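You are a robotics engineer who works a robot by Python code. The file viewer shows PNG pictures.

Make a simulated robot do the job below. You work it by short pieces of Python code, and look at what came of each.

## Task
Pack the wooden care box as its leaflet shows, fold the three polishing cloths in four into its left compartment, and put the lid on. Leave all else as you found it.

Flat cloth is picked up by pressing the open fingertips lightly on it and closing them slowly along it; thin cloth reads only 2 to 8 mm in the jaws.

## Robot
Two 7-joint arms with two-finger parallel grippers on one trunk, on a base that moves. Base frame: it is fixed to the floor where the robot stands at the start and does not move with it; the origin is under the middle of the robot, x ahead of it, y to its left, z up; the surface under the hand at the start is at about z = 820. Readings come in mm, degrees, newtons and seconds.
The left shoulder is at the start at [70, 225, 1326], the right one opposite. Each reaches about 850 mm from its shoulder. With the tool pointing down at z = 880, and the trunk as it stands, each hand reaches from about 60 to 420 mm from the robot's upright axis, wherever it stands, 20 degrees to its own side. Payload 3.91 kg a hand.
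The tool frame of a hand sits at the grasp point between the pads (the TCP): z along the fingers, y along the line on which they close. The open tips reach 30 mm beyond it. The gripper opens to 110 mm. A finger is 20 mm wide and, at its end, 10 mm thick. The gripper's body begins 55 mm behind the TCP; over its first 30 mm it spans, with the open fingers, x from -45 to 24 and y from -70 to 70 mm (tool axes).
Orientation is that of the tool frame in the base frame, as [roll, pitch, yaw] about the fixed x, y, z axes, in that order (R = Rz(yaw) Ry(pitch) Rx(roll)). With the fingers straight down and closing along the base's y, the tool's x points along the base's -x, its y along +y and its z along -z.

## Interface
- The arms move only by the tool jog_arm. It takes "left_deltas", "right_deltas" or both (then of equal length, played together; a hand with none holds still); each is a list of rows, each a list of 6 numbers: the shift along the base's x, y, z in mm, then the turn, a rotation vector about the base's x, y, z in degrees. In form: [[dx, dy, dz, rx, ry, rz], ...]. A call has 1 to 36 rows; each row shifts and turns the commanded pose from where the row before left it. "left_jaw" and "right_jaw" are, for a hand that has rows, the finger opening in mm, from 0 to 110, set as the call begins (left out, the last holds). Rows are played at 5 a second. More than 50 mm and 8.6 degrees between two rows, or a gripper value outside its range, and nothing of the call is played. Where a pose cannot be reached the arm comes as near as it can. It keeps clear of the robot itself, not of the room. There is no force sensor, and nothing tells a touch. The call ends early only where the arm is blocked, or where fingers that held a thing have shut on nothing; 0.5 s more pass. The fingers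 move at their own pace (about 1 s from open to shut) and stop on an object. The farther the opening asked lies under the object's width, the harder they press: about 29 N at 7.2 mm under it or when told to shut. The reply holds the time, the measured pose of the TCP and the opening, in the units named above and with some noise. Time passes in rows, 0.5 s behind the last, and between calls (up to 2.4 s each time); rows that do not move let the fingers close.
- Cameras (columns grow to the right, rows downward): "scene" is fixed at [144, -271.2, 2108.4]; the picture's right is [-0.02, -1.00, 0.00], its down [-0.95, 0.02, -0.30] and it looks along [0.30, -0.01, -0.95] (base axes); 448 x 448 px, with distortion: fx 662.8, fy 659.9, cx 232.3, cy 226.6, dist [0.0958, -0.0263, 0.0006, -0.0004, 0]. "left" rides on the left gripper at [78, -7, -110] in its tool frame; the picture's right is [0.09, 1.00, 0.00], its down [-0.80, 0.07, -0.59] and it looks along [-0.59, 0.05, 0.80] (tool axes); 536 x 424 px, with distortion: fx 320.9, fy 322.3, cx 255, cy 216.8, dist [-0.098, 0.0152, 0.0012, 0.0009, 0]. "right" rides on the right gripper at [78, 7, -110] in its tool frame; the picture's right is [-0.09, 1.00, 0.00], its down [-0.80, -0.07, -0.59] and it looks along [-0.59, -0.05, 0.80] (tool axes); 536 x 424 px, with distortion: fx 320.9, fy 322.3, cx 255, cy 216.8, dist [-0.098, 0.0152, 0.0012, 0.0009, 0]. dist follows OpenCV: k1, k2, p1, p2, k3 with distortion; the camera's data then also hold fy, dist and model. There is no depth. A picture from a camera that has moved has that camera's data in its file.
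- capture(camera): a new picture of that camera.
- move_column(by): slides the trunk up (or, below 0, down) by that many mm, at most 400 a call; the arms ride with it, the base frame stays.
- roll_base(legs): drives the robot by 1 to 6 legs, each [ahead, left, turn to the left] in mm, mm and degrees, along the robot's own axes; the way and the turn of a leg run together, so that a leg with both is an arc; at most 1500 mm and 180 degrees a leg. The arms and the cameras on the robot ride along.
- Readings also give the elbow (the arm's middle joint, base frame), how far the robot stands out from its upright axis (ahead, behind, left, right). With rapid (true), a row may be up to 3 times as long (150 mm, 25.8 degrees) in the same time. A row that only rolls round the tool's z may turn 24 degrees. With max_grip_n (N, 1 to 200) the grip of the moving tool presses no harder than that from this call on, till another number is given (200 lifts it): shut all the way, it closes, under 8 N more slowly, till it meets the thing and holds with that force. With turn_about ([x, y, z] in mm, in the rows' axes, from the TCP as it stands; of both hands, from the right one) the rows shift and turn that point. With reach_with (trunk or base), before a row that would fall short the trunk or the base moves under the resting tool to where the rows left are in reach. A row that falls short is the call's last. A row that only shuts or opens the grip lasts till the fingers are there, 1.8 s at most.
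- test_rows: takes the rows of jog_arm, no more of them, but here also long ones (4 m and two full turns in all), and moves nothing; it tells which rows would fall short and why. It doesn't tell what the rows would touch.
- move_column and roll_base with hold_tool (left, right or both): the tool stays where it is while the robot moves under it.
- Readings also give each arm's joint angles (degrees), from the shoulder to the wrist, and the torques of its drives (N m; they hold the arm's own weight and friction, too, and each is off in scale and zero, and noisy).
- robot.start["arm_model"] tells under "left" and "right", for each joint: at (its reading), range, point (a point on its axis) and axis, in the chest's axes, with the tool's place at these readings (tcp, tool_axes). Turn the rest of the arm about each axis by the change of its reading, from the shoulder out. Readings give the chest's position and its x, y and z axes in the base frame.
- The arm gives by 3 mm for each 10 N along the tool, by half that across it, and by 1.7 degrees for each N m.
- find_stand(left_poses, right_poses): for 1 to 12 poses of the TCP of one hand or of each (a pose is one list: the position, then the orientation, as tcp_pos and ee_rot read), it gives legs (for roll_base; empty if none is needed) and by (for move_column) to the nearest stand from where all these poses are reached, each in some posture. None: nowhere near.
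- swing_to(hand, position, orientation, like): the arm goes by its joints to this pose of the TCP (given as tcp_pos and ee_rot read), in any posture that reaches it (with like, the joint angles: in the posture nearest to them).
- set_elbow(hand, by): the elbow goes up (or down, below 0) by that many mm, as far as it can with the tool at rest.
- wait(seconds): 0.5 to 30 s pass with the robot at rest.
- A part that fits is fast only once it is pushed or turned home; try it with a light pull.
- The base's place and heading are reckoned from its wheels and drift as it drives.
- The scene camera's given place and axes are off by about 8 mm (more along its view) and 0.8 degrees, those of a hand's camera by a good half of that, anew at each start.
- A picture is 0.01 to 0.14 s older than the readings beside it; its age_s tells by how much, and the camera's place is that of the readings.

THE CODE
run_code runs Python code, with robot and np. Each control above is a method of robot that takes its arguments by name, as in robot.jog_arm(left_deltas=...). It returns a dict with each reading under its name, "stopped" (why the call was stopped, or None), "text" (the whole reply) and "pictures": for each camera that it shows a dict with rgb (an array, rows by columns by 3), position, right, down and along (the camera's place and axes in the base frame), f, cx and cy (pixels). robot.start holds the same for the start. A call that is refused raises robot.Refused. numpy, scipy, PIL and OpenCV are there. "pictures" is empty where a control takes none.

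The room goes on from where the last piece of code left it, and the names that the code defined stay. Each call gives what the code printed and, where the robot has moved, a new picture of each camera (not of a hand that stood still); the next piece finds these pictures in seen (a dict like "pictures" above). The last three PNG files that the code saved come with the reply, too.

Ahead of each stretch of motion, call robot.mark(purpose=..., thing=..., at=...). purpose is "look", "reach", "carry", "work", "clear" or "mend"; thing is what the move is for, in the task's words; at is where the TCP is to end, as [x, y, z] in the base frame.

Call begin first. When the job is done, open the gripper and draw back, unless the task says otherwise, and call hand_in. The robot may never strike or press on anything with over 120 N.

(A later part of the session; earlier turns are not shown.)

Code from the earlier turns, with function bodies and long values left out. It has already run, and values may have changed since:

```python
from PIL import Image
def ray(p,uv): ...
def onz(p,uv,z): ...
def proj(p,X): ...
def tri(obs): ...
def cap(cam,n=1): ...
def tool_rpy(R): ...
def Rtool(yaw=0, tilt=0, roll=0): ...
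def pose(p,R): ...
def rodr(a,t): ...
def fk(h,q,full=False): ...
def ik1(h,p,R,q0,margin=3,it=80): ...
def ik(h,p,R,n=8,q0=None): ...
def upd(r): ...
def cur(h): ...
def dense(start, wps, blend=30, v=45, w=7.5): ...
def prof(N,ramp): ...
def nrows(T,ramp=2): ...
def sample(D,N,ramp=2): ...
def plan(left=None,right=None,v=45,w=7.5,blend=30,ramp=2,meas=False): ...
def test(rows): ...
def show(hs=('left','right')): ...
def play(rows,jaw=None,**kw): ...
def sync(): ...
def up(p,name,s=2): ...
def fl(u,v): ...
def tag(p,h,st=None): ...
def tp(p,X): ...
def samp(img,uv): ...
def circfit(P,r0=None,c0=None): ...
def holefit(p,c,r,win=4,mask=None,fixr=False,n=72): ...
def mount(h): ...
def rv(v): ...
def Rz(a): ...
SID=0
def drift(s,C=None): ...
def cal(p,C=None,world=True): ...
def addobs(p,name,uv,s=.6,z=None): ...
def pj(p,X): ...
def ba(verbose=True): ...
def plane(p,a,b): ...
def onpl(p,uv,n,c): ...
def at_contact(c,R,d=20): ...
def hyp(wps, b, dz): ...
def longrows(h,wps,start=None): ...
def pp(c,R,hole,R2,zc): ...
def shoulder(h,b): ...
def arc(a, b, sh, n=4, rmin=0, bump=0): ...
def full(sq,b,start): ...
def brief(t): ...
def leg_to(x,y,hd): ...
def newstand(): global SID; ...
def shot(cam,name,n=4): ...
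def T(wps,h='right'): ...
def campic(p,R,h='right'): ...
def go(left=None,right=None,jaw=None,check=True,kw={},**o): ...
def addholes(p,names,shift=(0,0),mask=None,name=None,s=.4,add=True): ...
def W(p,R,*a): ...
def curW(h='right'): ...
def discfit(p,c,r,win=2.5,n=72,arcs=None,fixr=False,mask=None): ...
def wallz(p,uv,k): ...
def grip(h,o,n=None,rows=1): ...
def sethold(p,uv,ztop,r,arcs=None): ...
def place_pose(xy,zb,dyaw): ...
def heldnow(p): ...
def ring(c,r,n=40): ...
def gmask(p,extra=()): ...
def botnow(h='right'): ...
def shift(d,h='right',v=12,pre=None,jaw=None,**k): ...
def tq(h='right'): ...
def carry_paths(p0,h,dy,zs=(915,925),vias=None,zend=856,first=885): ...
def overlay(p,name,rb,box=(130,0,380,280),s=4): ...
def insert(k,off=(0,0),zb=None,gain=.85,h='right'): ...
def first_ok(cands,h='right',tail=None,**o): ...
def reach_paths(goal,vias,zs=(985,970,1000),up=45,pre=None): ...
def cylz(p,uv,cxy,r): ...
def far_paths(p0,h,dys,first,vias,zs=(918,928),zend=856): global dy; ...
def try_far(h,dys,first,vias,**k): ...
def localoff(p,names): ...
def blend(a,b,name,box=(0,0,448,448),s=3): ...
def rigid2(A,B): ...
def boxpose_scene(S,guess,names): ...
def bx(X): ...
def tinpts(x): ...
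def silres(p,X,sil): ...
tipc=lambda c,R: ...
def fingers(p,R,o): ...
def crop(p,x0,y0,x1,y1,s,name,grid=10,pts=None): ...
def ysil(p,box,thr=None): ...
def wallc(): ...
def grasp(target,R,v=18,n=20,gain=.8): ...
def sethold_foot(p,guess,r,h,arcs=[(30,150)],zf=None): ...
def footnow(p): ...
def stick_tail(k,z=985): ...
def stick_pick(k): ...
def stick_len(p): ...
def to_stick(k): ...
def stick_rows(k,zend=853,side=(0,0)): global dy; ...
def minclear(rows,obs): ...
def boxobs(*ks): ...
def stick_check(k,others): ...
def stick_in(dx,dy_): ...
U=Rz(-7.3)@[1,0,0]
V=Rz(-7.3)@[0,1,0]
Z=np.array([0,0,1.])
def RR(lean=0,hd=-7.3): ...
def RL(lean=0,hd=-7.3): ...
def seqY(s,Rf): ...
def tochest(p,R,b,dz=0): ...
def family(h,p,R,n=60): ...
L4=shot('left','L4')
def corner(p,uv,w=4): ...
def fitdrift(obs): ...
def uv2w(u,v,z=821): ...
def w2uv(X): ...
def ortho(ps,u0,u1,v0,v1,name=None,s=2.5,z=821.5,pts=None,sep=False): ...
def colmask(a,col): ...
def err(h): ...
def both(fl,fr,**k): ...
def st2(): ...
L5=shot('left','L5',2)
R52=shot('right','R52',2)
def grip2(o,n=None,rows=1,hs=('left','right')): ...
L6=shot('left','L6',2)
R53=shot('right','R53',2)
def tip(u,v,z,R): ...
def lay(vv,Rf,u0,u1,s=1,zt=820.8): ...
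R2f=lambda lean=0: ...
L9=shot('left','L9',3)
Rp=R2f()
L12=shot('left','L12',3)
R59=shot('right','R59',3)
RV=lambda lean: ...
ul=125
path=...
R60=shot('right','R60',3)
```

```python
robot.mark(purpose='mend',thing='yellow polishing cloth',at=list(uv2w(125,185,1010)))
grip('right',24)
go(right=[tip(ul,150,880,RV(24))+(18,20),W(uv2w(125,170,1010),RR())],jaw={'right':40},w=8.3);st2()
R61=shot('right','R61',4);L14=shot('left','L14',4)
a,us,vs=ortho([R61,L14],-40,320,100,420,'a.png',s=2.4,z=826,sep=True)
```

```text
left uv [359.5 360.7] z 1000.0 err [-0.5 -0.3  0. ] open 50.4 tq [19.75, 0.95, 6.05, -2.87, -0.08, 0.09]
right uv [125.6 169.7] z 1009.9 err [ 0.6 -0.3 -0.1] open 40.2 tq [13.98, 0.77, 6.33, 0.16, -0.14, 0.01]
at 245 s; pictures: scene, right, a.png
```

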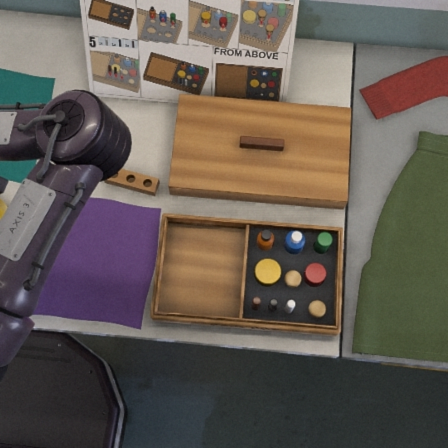

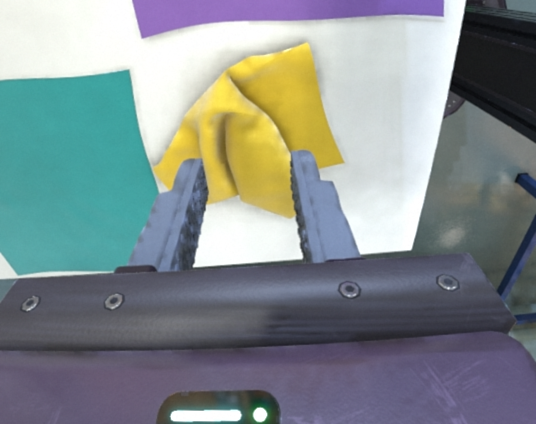

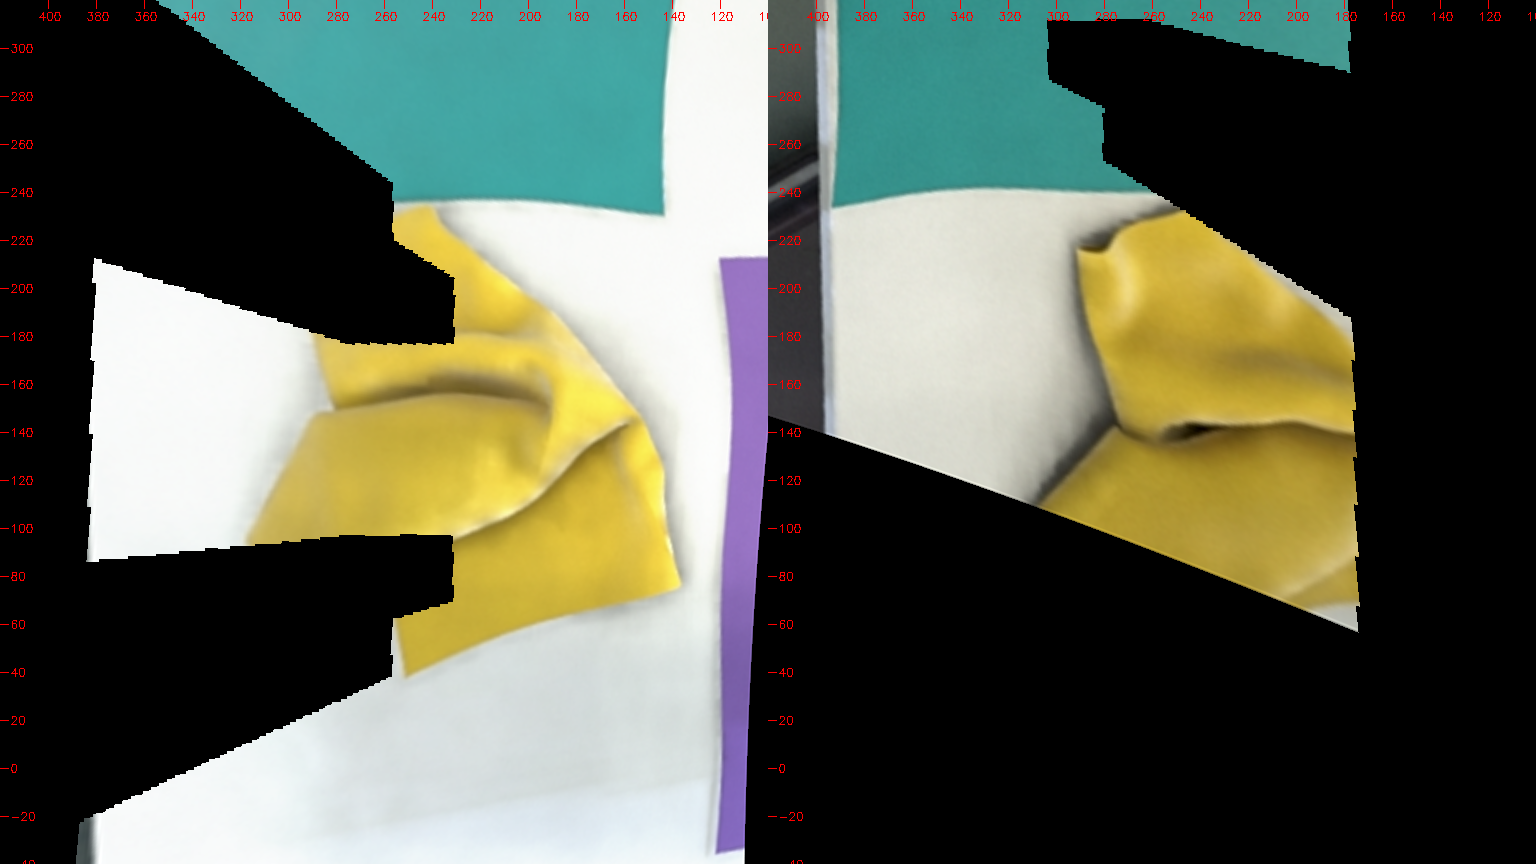

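```python
a,us,vs=ortho([R61,L14,L9,L4],200,540,100,420,'a.png',s=2,z=821.5)
m=colmask(a,'teal')
for v in(160,170,260,355,365):
    j=np.argmin(abs(vs-v));x=us[m[:,j]]
    if len(x): print('v',v,'u',x.min().round(1),x.max().round(1),'mid',((x.min()+x.max())/2).round(1))
i=np.argmin(abs(us-360));x=vs[m[i]];print(x.min(),x.max())
um=359.5;vl,vr=361,165
def seqT(vv,Rf):
    return [W(uv2w(um,vv,900),Rf()),W(uv2w(um,vv,850),Rf(),None,0),tip(um,vv,860,Rf()),tip(412,vv+28,936,Rf())]+lay(vv+28,Rf,412,268,-1)
print(test(plan(seqT(vl,RL),[W(uv2w(300,vr,990),RR())]+seqT(vr,RR))))
```

```text
v 160 u 234.0 372.0 mid 303.0
v 170 u 235.5 378.0 mid 306.8
v 260 u 238.5 491.0 mid 364.8
v 355 u 238.5 483.5 mid 361.0
v 365 u 237.0 483.5 mid 360.2
138.0 389.5
every row is in reach
at 245 s; pictures: scene, a.png
```

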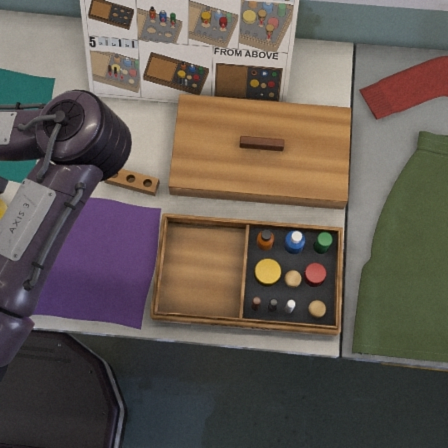

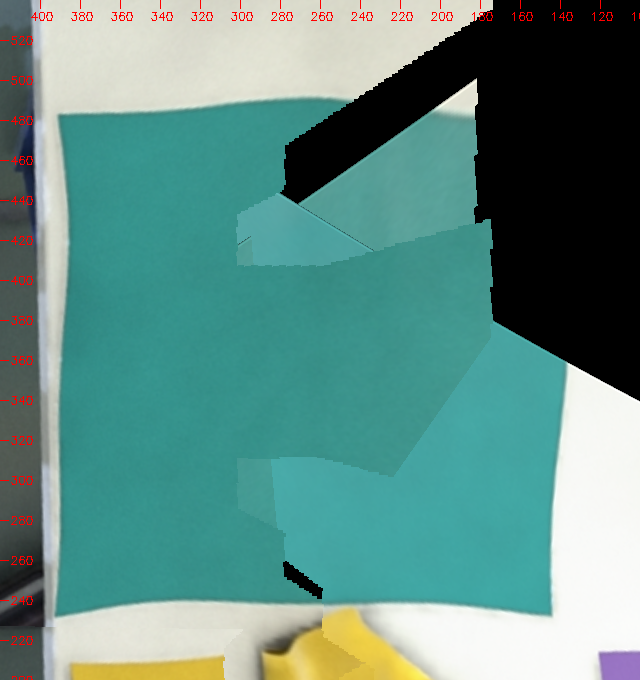

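```python
robot.mark(purpose='reach',thing='teal polishing cloth',at=list(uv2w(um,vr,850)))
both([W(uv2w(um,vl,872),RL(),40,10),W(uv2w(um,vl,850),RL(),9)],[W(uv2w(330,vr,960),RR(),45,50),W(uv2w(um,vr,872),RR(),35,10),W(uv2w(um,vr,850),RR(),9)],jaw={'left':46,'right':46});st2()
L15=shot('left','L15',2);R62=shot('right','R62',2)
robot.mark(purpose='work',thing='teal polishing cloth',at=list(uv2w(um,vr,850)))
grip2(0,7.5);st2()
L16=shot('left','L16',2);R63=shot('right','R63',2)
```

```text
left uv [359.4 360.3] z 851.6 err [-0.2 -0.7  1.6] open 46.2 tq [17.23, -0.03, 2.92, -3.02, 0.04, -0.08]
right uv [362.6 165.7] z 851.5 err [3.2 0.3 1.5] open 46.2 tq [18.06, -1.83, 1.24, -3.39, 0.0, 0.12]
left uv [359.4 360.5] z 851.6 err [-0.2 -0.5  1.6] open 2.3 tq [17.29, 0.11, 3.91, -2.4, 0.16, -0.09]
right uv [362.1 166.4] z 851.4 err [2.8 1.  1.4] open 2.3 tq [16.78, -0.99, 1.3, -2.54, -0.3, 0.1]
at 252 s; pictures: scene, right, left
```

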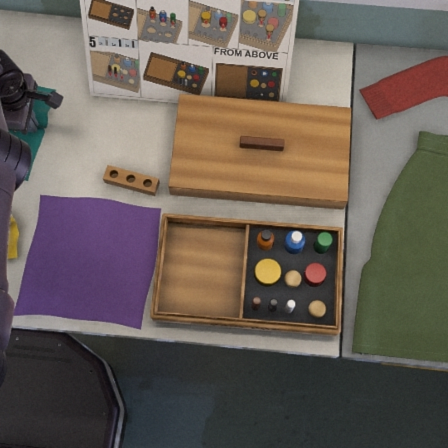

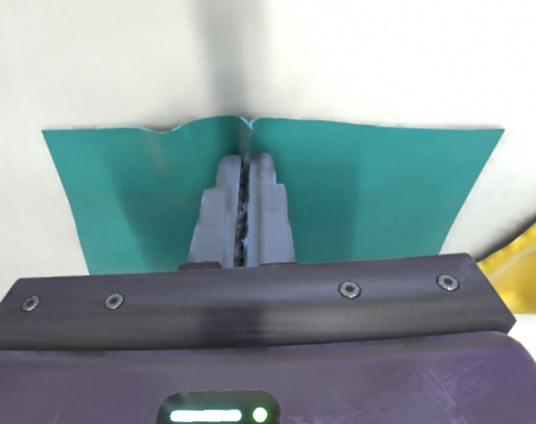

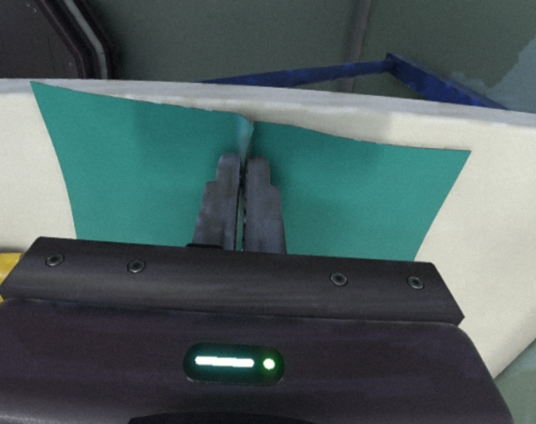

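```python
for p,uv in((R63,[(42,130),(503,129)]),(L16,[(31,82),(470,151)])): print(w2uv(onz(cal(p),uv,821.5)))
robot.mark(purpose='work',thing='teal polishing cloth',at=list(uv2w(412,vr+28,968)))
both([tip(um,vl,875,RL())+(14,),tip(412,vl+28,938,RL())+(20,)],[tip(um,vr,875,RR())+(14,),tip(412,vr+28,938,RR())+(20,)],jaw={'left':0,'right':0},kw=dict(max_grip_n=20));st2()
L17=shot('left','L17',2);R64=shot('right','R64',2)
```

```text
[[456.3 135.3]
 [240.8 151.5]]
[[257.8 400. ]
 [477.1 383.3]]
right hand would fall short: row 10 (row 10: joint 3 at its end (1 is at the shoulder); short by 11.0 mm and 0.0 degrees; another posture of the arm reaches the last pose; with reach_with the robot looks for a place from which the rows are in reach)
Traceback (most recent call last):
  File "code107", line 4, in <module>
    both([tip(um,vl,875,RL())+(14,),tip(412,vl+28,938,RL())+(20,)],[tip(um,vr,875,RR())+(14,),tip(412,vr+28,938,RR())+(20,)],jaw={'left':0,'right':0},kw=dict(max_grip_n=20));st2()
    ~~~~^^^^^^^^^^^^^^^^^^^^^^^^^^^^^^^^^^^^^^^^^^^^^^^^^^^^^^^^^^^^^^^^^^^^^^^^^^^^^^^^^^^^^^^^^^^^^^^^^^^^^^^^^^^^^^^^^^^^^^^^^^^^^^^^^^^^^^^^^^^^^^^^^^^^^^^^^^^^^^^^^^^^^
  File "code92", line 3, in both
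    def both(fl,fr,**k): return go(left=fl,right=fr,**k)
                                ~~^^^^^^^^^^^^^^^^^^^^^^
  File "code19", line 6, in go
    if 'every row' not in t: print(t);raise RuntimeError('not in reach')
                                      ^^^^^^^^^^^^^^^^^^^^^^^^^^^^^^^^^^
RuntimeError: not in reach
at 252 s; pictures: scene
```

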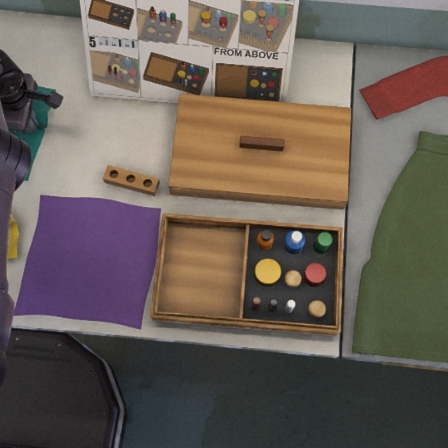

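```python
for nm,p,uv in(('yR before',R52,[(0,153),(518,116)]),('yR after',R53,[(38,138),(465,112)]),('yL before',L5,[(0,99),(488,140)]),('yL after',L6,[(33,98),(463,149)])): print(nm,w2uv(onz(cal(p),uv,821.5)).round(1).tolist(),tool_rpy(p['Rt']))
for p in(R62,R63,L15,L16): print(tool_rpy(p['Rt']),p['open'],w2uv(p['tcp']))
ortho([R62,L15],220,500,110,420,'a.png',s=2.2,sep=True);ortho([R63,L16],220,500,110,420,'b.png',s=2.2,sep=True)
a=np.hstack([np.array(Image.fromarray(p['rgb'][90:270,170:320]).resize((750,900),Image.BICUBIC)) for p in(R63,L16)]);Image.fromarray(np.clip(a*1.5,0,255).astype(np.uint8)).save('c.png')
```

```text
yR before [[206.6, 136.2], [-43.0, 138.0]] [-179.8   -0.2  -97.3]
yR after [[182.0, 131.2], [-16.3, 136.4]] [179.9  -0.2 -97.5]
yL before [[-36.3, 386.2], [208.6, 385.4]] [180.    0.   82.6]
yL after [[-19.7, 385.7], [196.4, 378.5]] [-179.8    0.    82.8]
[-180.    -0.1  -97.2] 46.2 [360.9 166.7]
[-179.7    0.1  -97.2] 2.3 [360.5 167.4]
[179.9   0.1  82.7] 46.2 [357.6 361.3]
[179.8   0.2  82.6] 2.3 [357.6 361.5]
at 252 s; pictures: a.png, b.png, c.png
```

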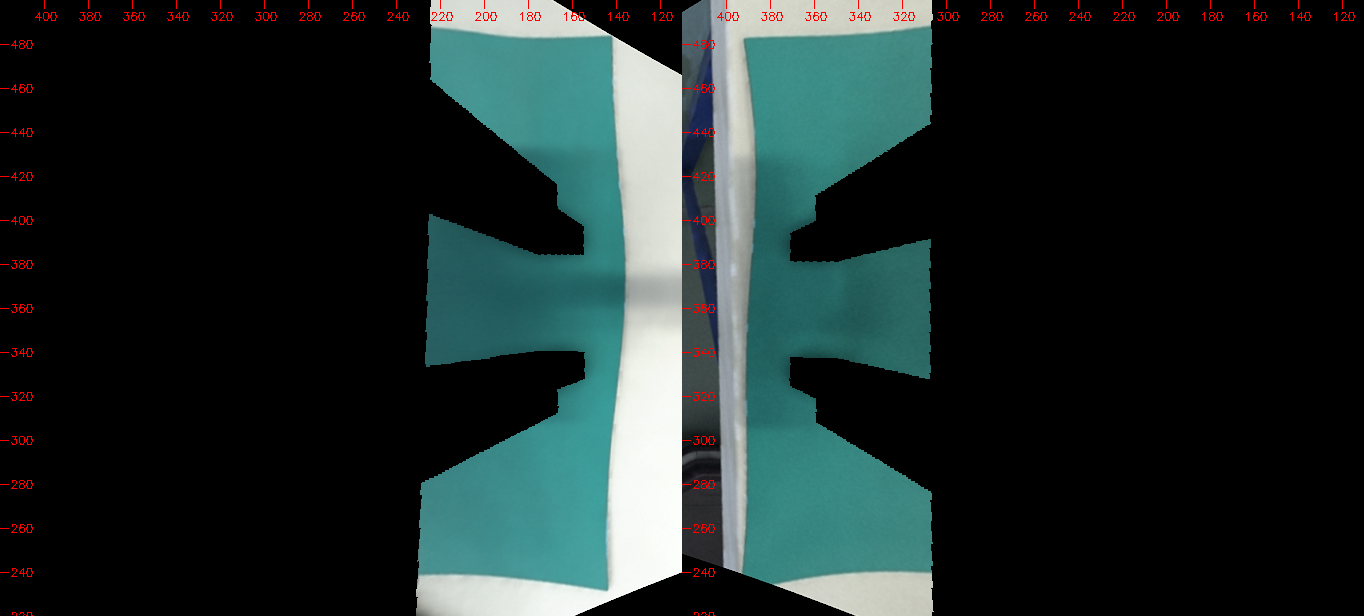

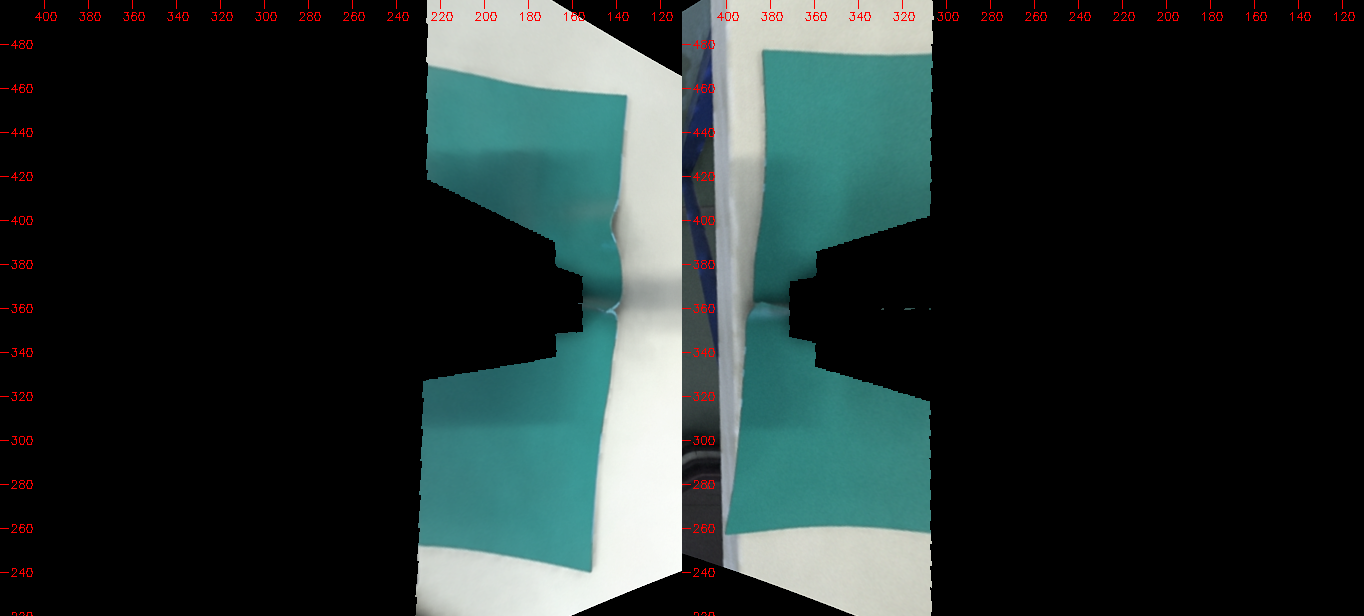

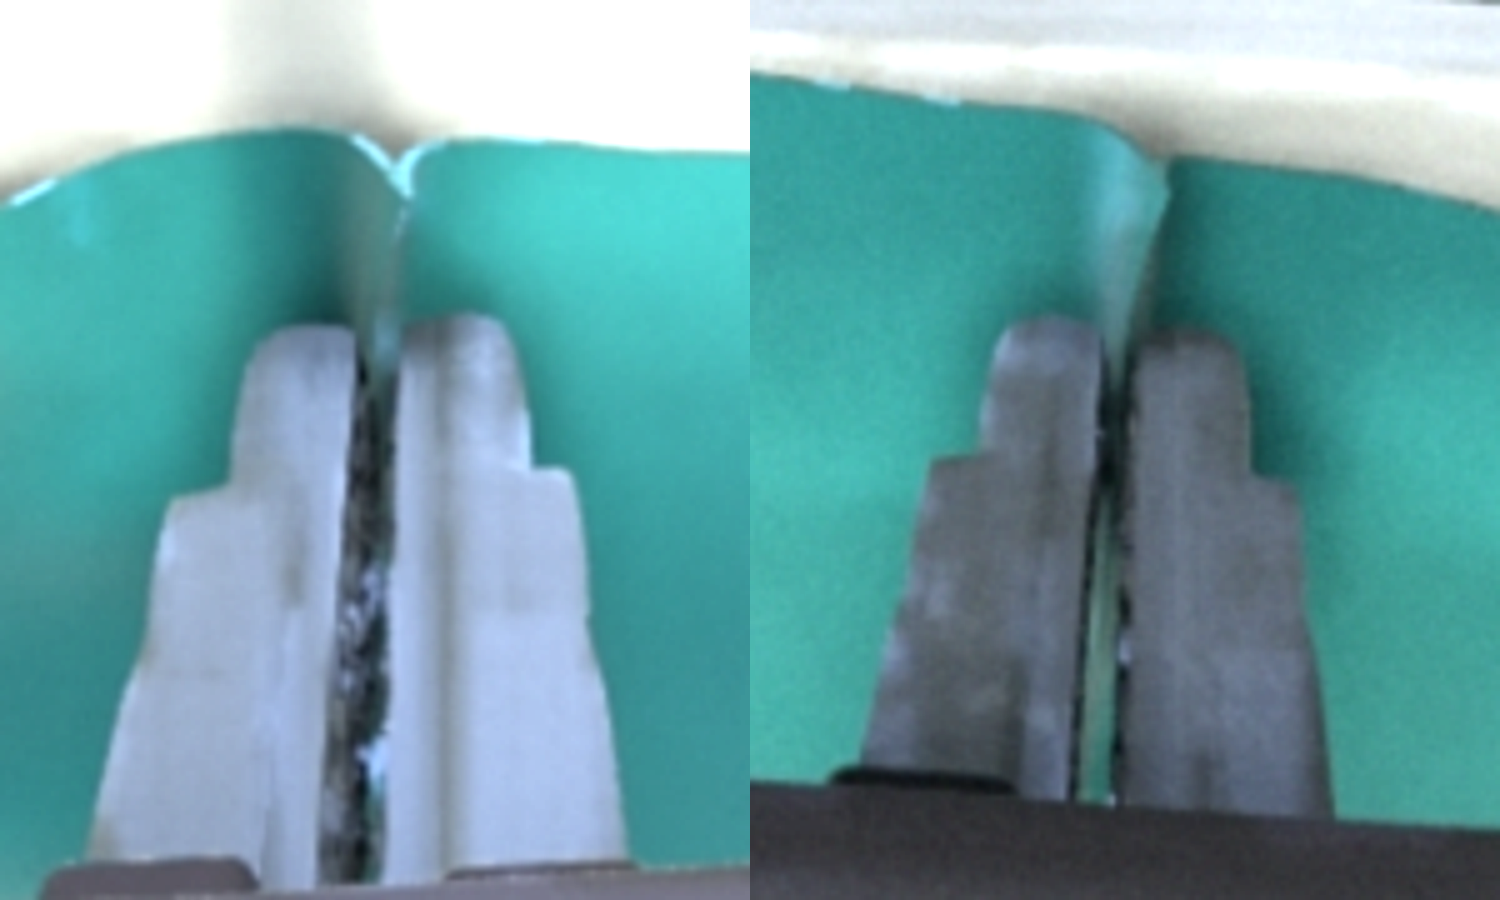

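```python
robot.mark(purpose='mend',thing='teal polishing cloth',at=list(uv2w(351.5,vr,850)))
def rows_of(*ds):
    Rd=drift(SID)[0];return np.array([list(Rd.T@(U*d[0]+V*d[1]+Z*d[2]))+[0,0,0] for d in ds],float)
play({'left':rows_of((0,0,3),(0,0,3),(0,0,0),(0,0,0),(3,0,0),(3,0,0)),'right':rows_of((0,0,3),(0,0,3),(0,0,0),(0,0,0),(-5.5,0,0),(-5.5,0,0))},{'left':50,'right':50},max_grip_n=20);st2()
L17=shot('left','L17',3);R64=shot('right','R64',3)
ortho([R64,L17],220,500,110,420,'a.png',s=2.2,sep=True)
def ends(p,col,u0,u1,v0,v1,vv):
    a,us,vs=ortho([p],u0,u1,v0,v1,z=821.5);m=colmask(a,col);j=np.argmin(abs(vs-vv));x=us[m[:,j]];return x.min(),x.max(),(x.min()+x.max())/2
print(ends(R64,'teal',220,500,110,420,165),ends(L17,'teal',220,500,110,420,361))
```

```text
left uv [365.4 360.5] z 855.5 err [-0.2 -0.5 -0.5] open 50.4 tq [19.77, 0.15, 3.81, -3.18, -0.05, 0.03]
right uv [348.9 163.7] z 855.8 err [ 0.2 -1.4 -0.2] open 49.7 tq [19.88, -1.15, 3.2, -2.38, -0.02, 0.05]
(np.float64(240.80000000001473), np.float64(464.400000000002), np.float64(352.6000000000084)) (np.float64(249.20000000001426), np.float64(491.2000000000005), np.float64(370.2000000000074))
at 254 s; pictures: scene, right, left, a.png
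```

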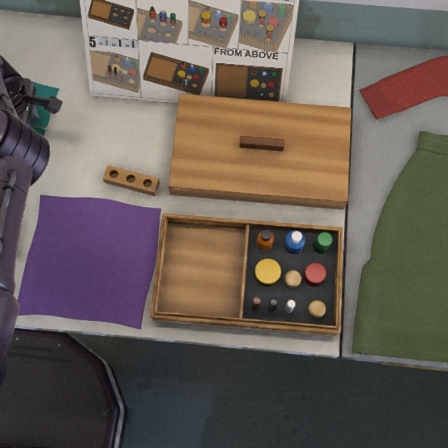

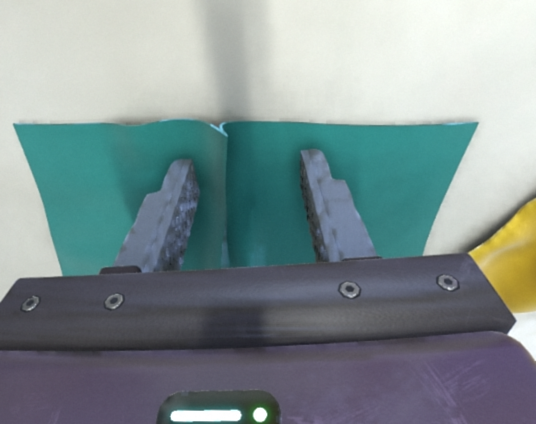

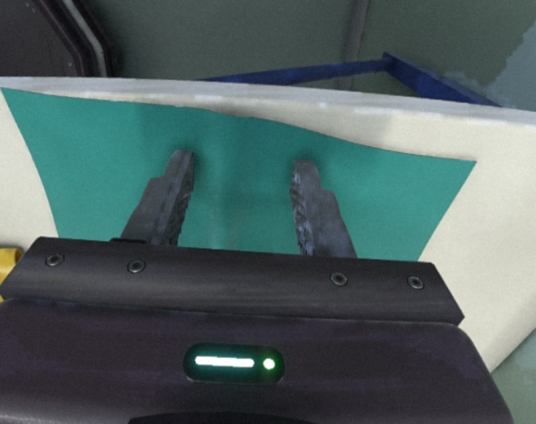

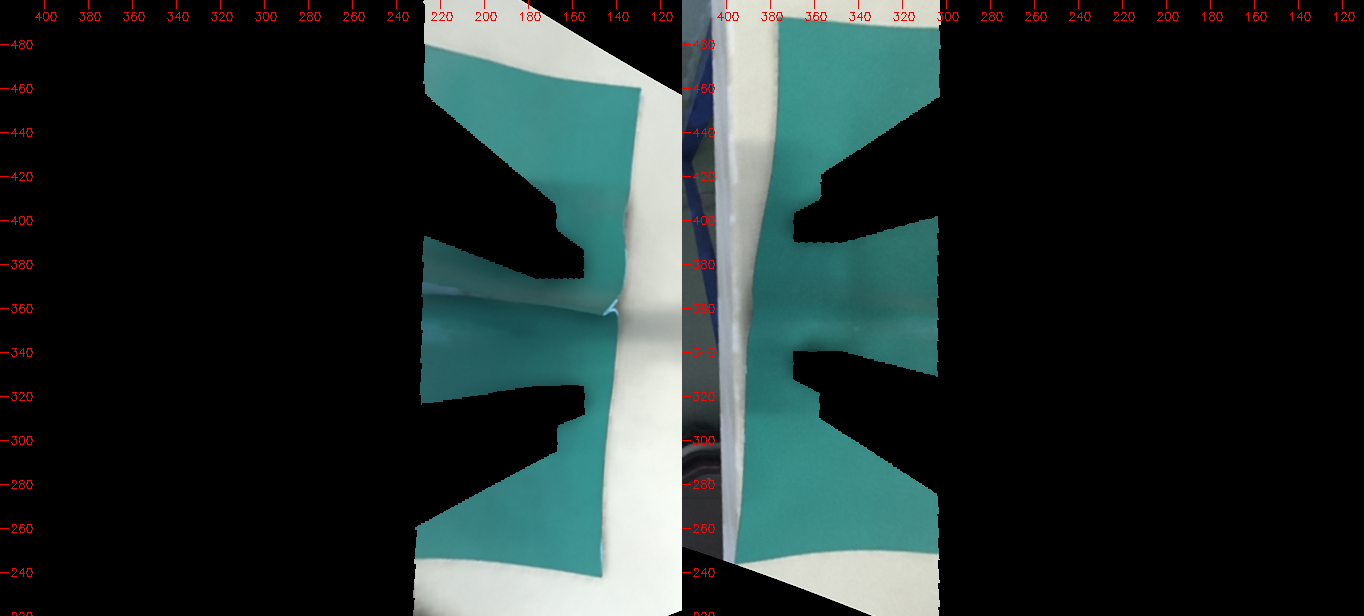

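```python
def press2(pl,pr,z,hd=-7.3):
    el,er=err('left'),err('right');el[2]=er[2]=0
    zl=curW('left')[0][2]
    both([W(uv2w(*pl,min(zl,856))-el,RL(0,hd),25,2),W(uv2w(*pl,z)-el,RL(0,hd),5)],[W(uv2w(*pr,min(zl,856))-er,RR(0,hd),25,2),W(uv2w(*pr,z)-er,RR(0,hd),5)],ramp=1,check=False)
press2((370,360),(353,166),849,-11);st2()
grip2(0,7.9);st2()
L18=shot('left','L18',3);R65=shot('right','R65',3)
ortho([R65,L18],220,500,110,420,'a.png',s=2.2,sep=True)
print(ends(R65,'teal',220,500,110,420,166),ends(L18,'teal',220,500,110,420,360))
```

```text
left uv [371.2 359.1] z 851.6 err [ 0.8 -1.5  2.6] open 50.4 tq [15.95, -0.22, 2.41, -2.44, -0.21, 0.11]
right uv [353.  166.5] z 851.4 err [ 0.3 -0.9  2.4] open 49.7 tq [16.37, -2.03, 2.06, -2.01, -0.05, 0.3]
left uv [371.5 359.4] z 851.6 err [ 1.2 -1.3  2.6] open 3.2 tq [16.37, 0.39, 2.21, -1.51, -0.09, 0.21]
right uv [353.7 166.8] z 851.5 err [ 1.  -0.7  2.5] open 3.0 tq [16.96, -0.75, 1.98, -1.72, -0.21, 0.12]
(np.float64(258.00000000001376), np.float64(441.20000000000334), np.float64(349.60000000000855)) (np.float64(273.2000000000129), np.float64(468.0000000000018), np.float64(370.60000000000736))
at 259 s; pictures: scene, right, left, a.png
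```

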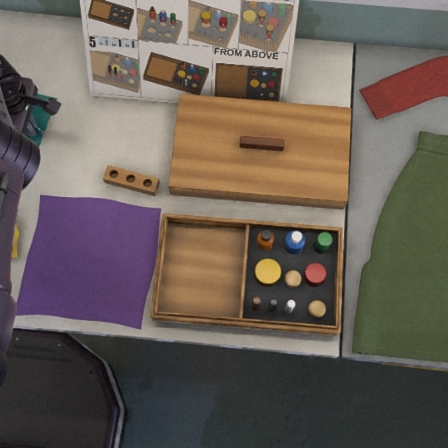

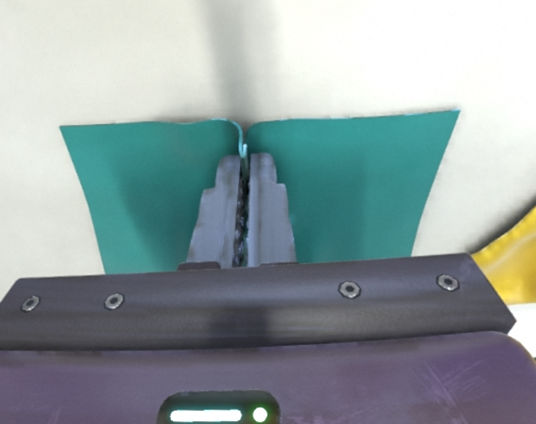

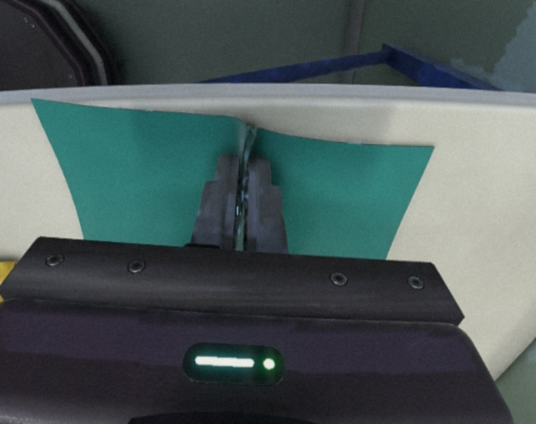

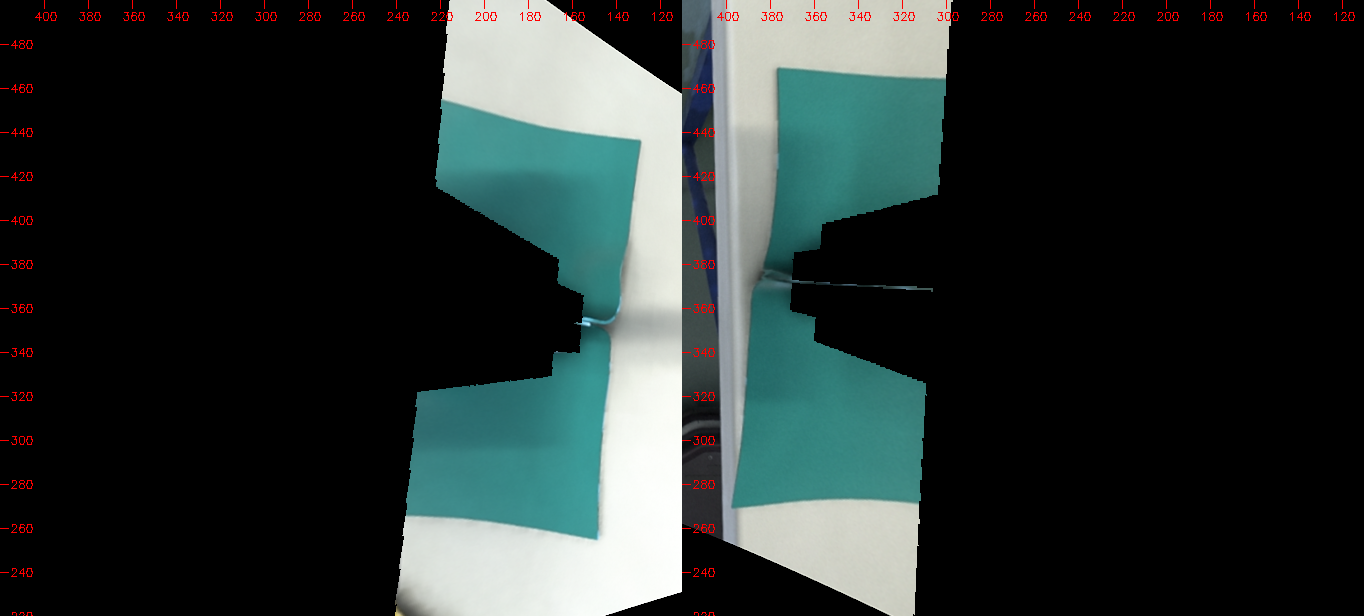

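```python
pl,pr=w2uv(curW('left')[0]),w2uv(curW('right')[0]);dd=np.linalg.norm(pl-pr);print(dd)
vr2=193;vl2=vr2+dd
robot.mark(purpose='work',thing='teal polishing cloth',at=list(uv2w(395,vr2,962)))
for ut in(400,392,385,375):
    PL=[tip(*pl,872,RL(0,-11))+(14,),tip(ut,vl2,932,RL())+(20,)];PR=[tip(*pr,872,RR(0,-11))+(14,),tip(ut,vr2,932,RR())+(20,)]
    t=test(plan(PL,PR));t2=test(plan(PL+lay(vl2,RL,ut,270,-1),PR+lay(vr2,RR,ut,270,-1)));print(ut,brief(t),brief(t2))
    if 'every row' in t and 'every row' in t2: break
both(PL,PR,jaw={'left':0,'right':0},kw=dict(max_grip_n=20));st2()
L19=shot('left','L19',2);R66=shot('right','R66',2)
```

```text
193.41520105720747
400 OK OK
left uv [400.7 386.6] z 962.0 err [0.8 0.1 0. ] open 3.0 tq [20.96, 0.53, 4.07, -3.1, 0.03, 0.0]
right uv [402.4 193.3] z 962.2 err [ 2.5 -0.1  0.2] open 2.8 tq [20.44, 0.03, 0.65, -5.4, -0.21, -0.05]
at 262 s; pictures: scene, right, left
```

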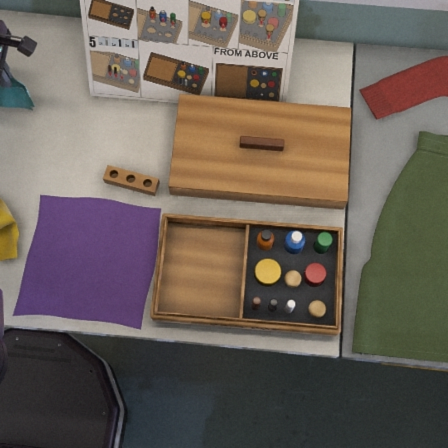

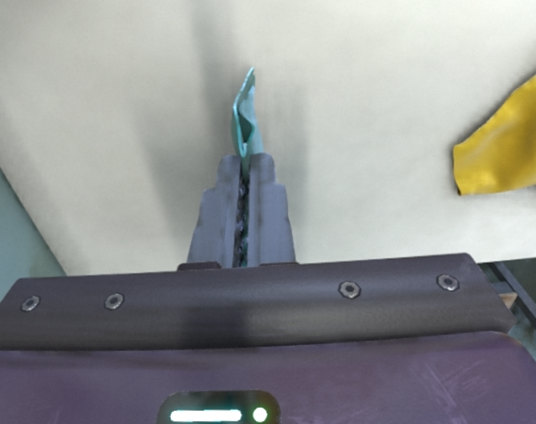

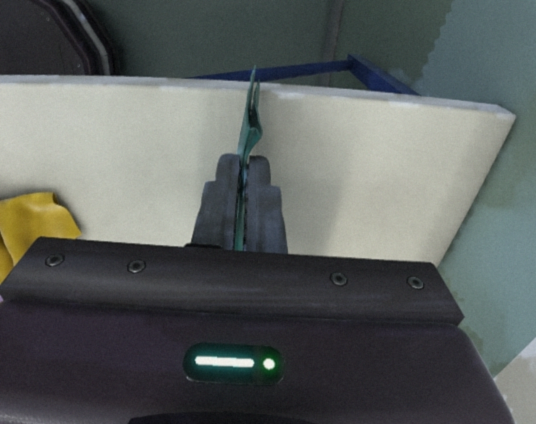

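```python
import inspect
print(st2() if callable(st2) else '')
```

```text
left uv [400.7 386.6] z 962.0 err [0.8 0.1 0. ] open 3.0 tq [20.96, 0.53, 4.07, -3.1, 0.03, 0.0]
right uv [402.4 193.3] z 962.2 err [ 2.5 -0.1  0.2] open 2.8 tq [20.44, 0.03, 0.65, -5.4, -0.21, -0.05]
None
at 262 s; pictures: none, as the robot has not moved
```

```python
robot.mark(purpose='work',thing='teal polishing cloth: lay down the first fold',at=np.round(uv2w(270,(vl2+vr2)/2,860)).tolist())
both(lay(vl2,RL,400,270,-1),lay(vr2,RR,400,270,-1),v=18,blend=25)
st2()
ps=[shot('scene','tl_s'),shot('left','tl_l'),shot('right','tl_r')]
ortho([ps[0]],0,480,-160,440,'o.png',s=1.8)
Image.fromarray(np.hstack([ps[1]['rgb'],ps[2]['rgb']])).save('h.png')
```

```text
left uv [255.2 386.2] z 860.1 err [ 0.2 -0.2  0.3] open 3.0 tq [13.93, 0.94, 6.62, 1.34, 0.36, -0.47]
right uv [255.8 191.6] z 859.5 err [ 0.6 -1.4 -0.3] open 2.8 tq [15.74, -0.76, 5.94, 1.14, -0.03, -0.58]
at 269 s; pictures: scene, right, left, o.png, h.png
```

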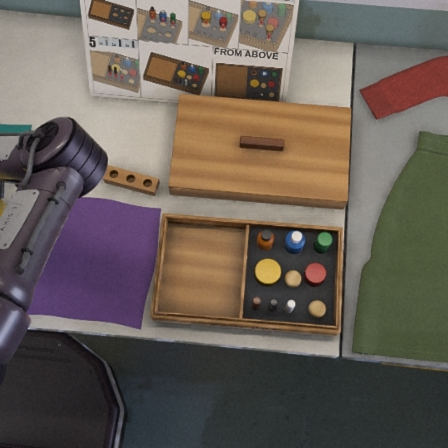

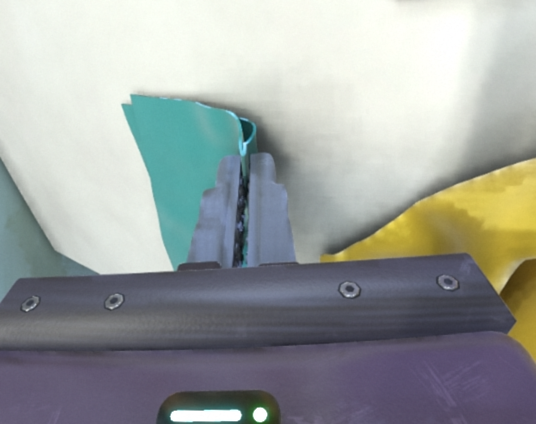

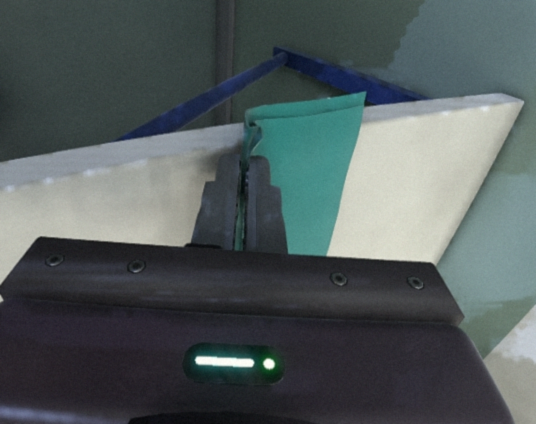

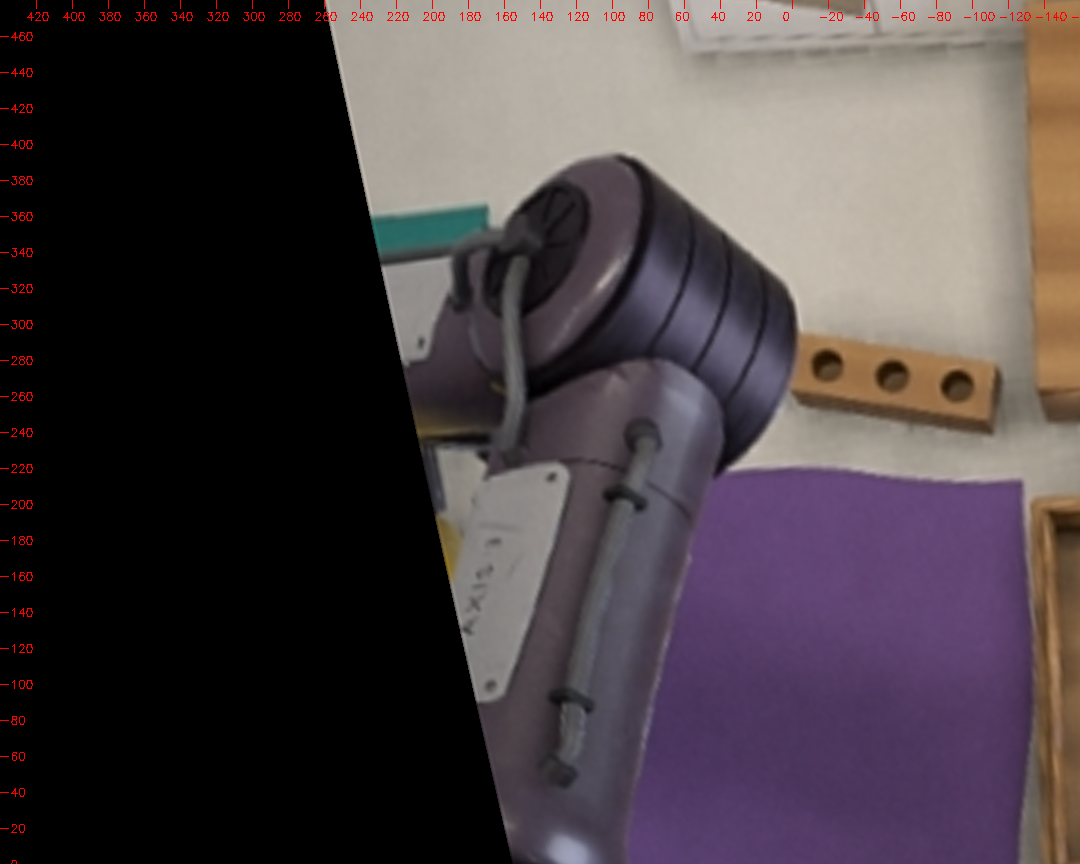

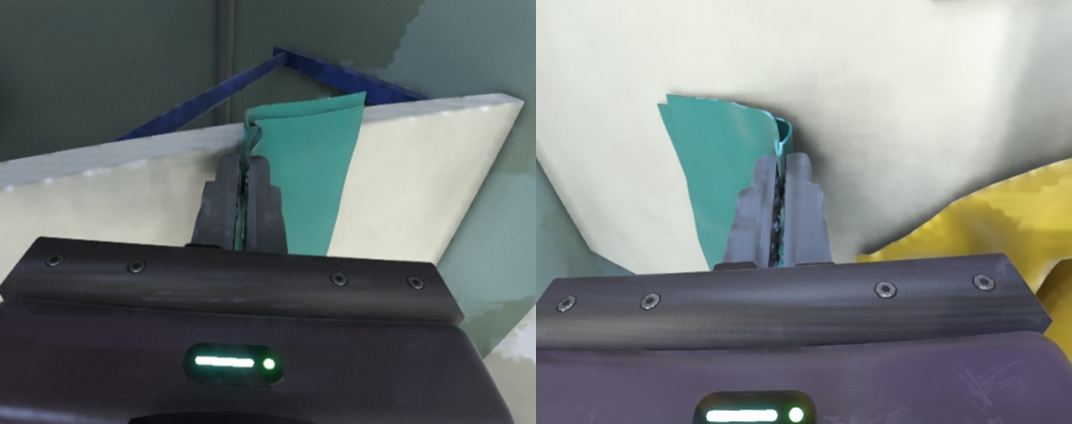

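```python
robot.mark(purpose='clear',thing='teal polishing cloth',at=np.round(uv2w(235,(vl2+vr2)/2,930)).tolist())
grip2(22)
both([tip(258,vl2,858,RL(-30)),tip(250,vl2-10,935,RL(-10))],[tip(258,vr2,858,RR(-30)),tip(250,vr2+10,935,RR(-10))],v=25,blend=20)
st2()
ps=[shot('scene','tl2_s'),shot('left','tl2_l'),shot('right','tl2_r')]
ortho(ps[1:],0,480,100,460,'o.png',s=1.6,sep=True)
```

```text
left uv [244.5 375.9] z 964.8 err [-0.3 -0.5  0.3] open 22.1 tq [14.78, 0.88, 7.53, 0.15, 0.17, -0.2]
right uv [245.  202.2] z 964.5 err [ 0.1 -0.9 -0. ] open 21.9 tq [16.17, -0.39, 6.7, 0.01, 0.06, -0.22]
at 272 s; pictures: scene, right, left, o.png
```

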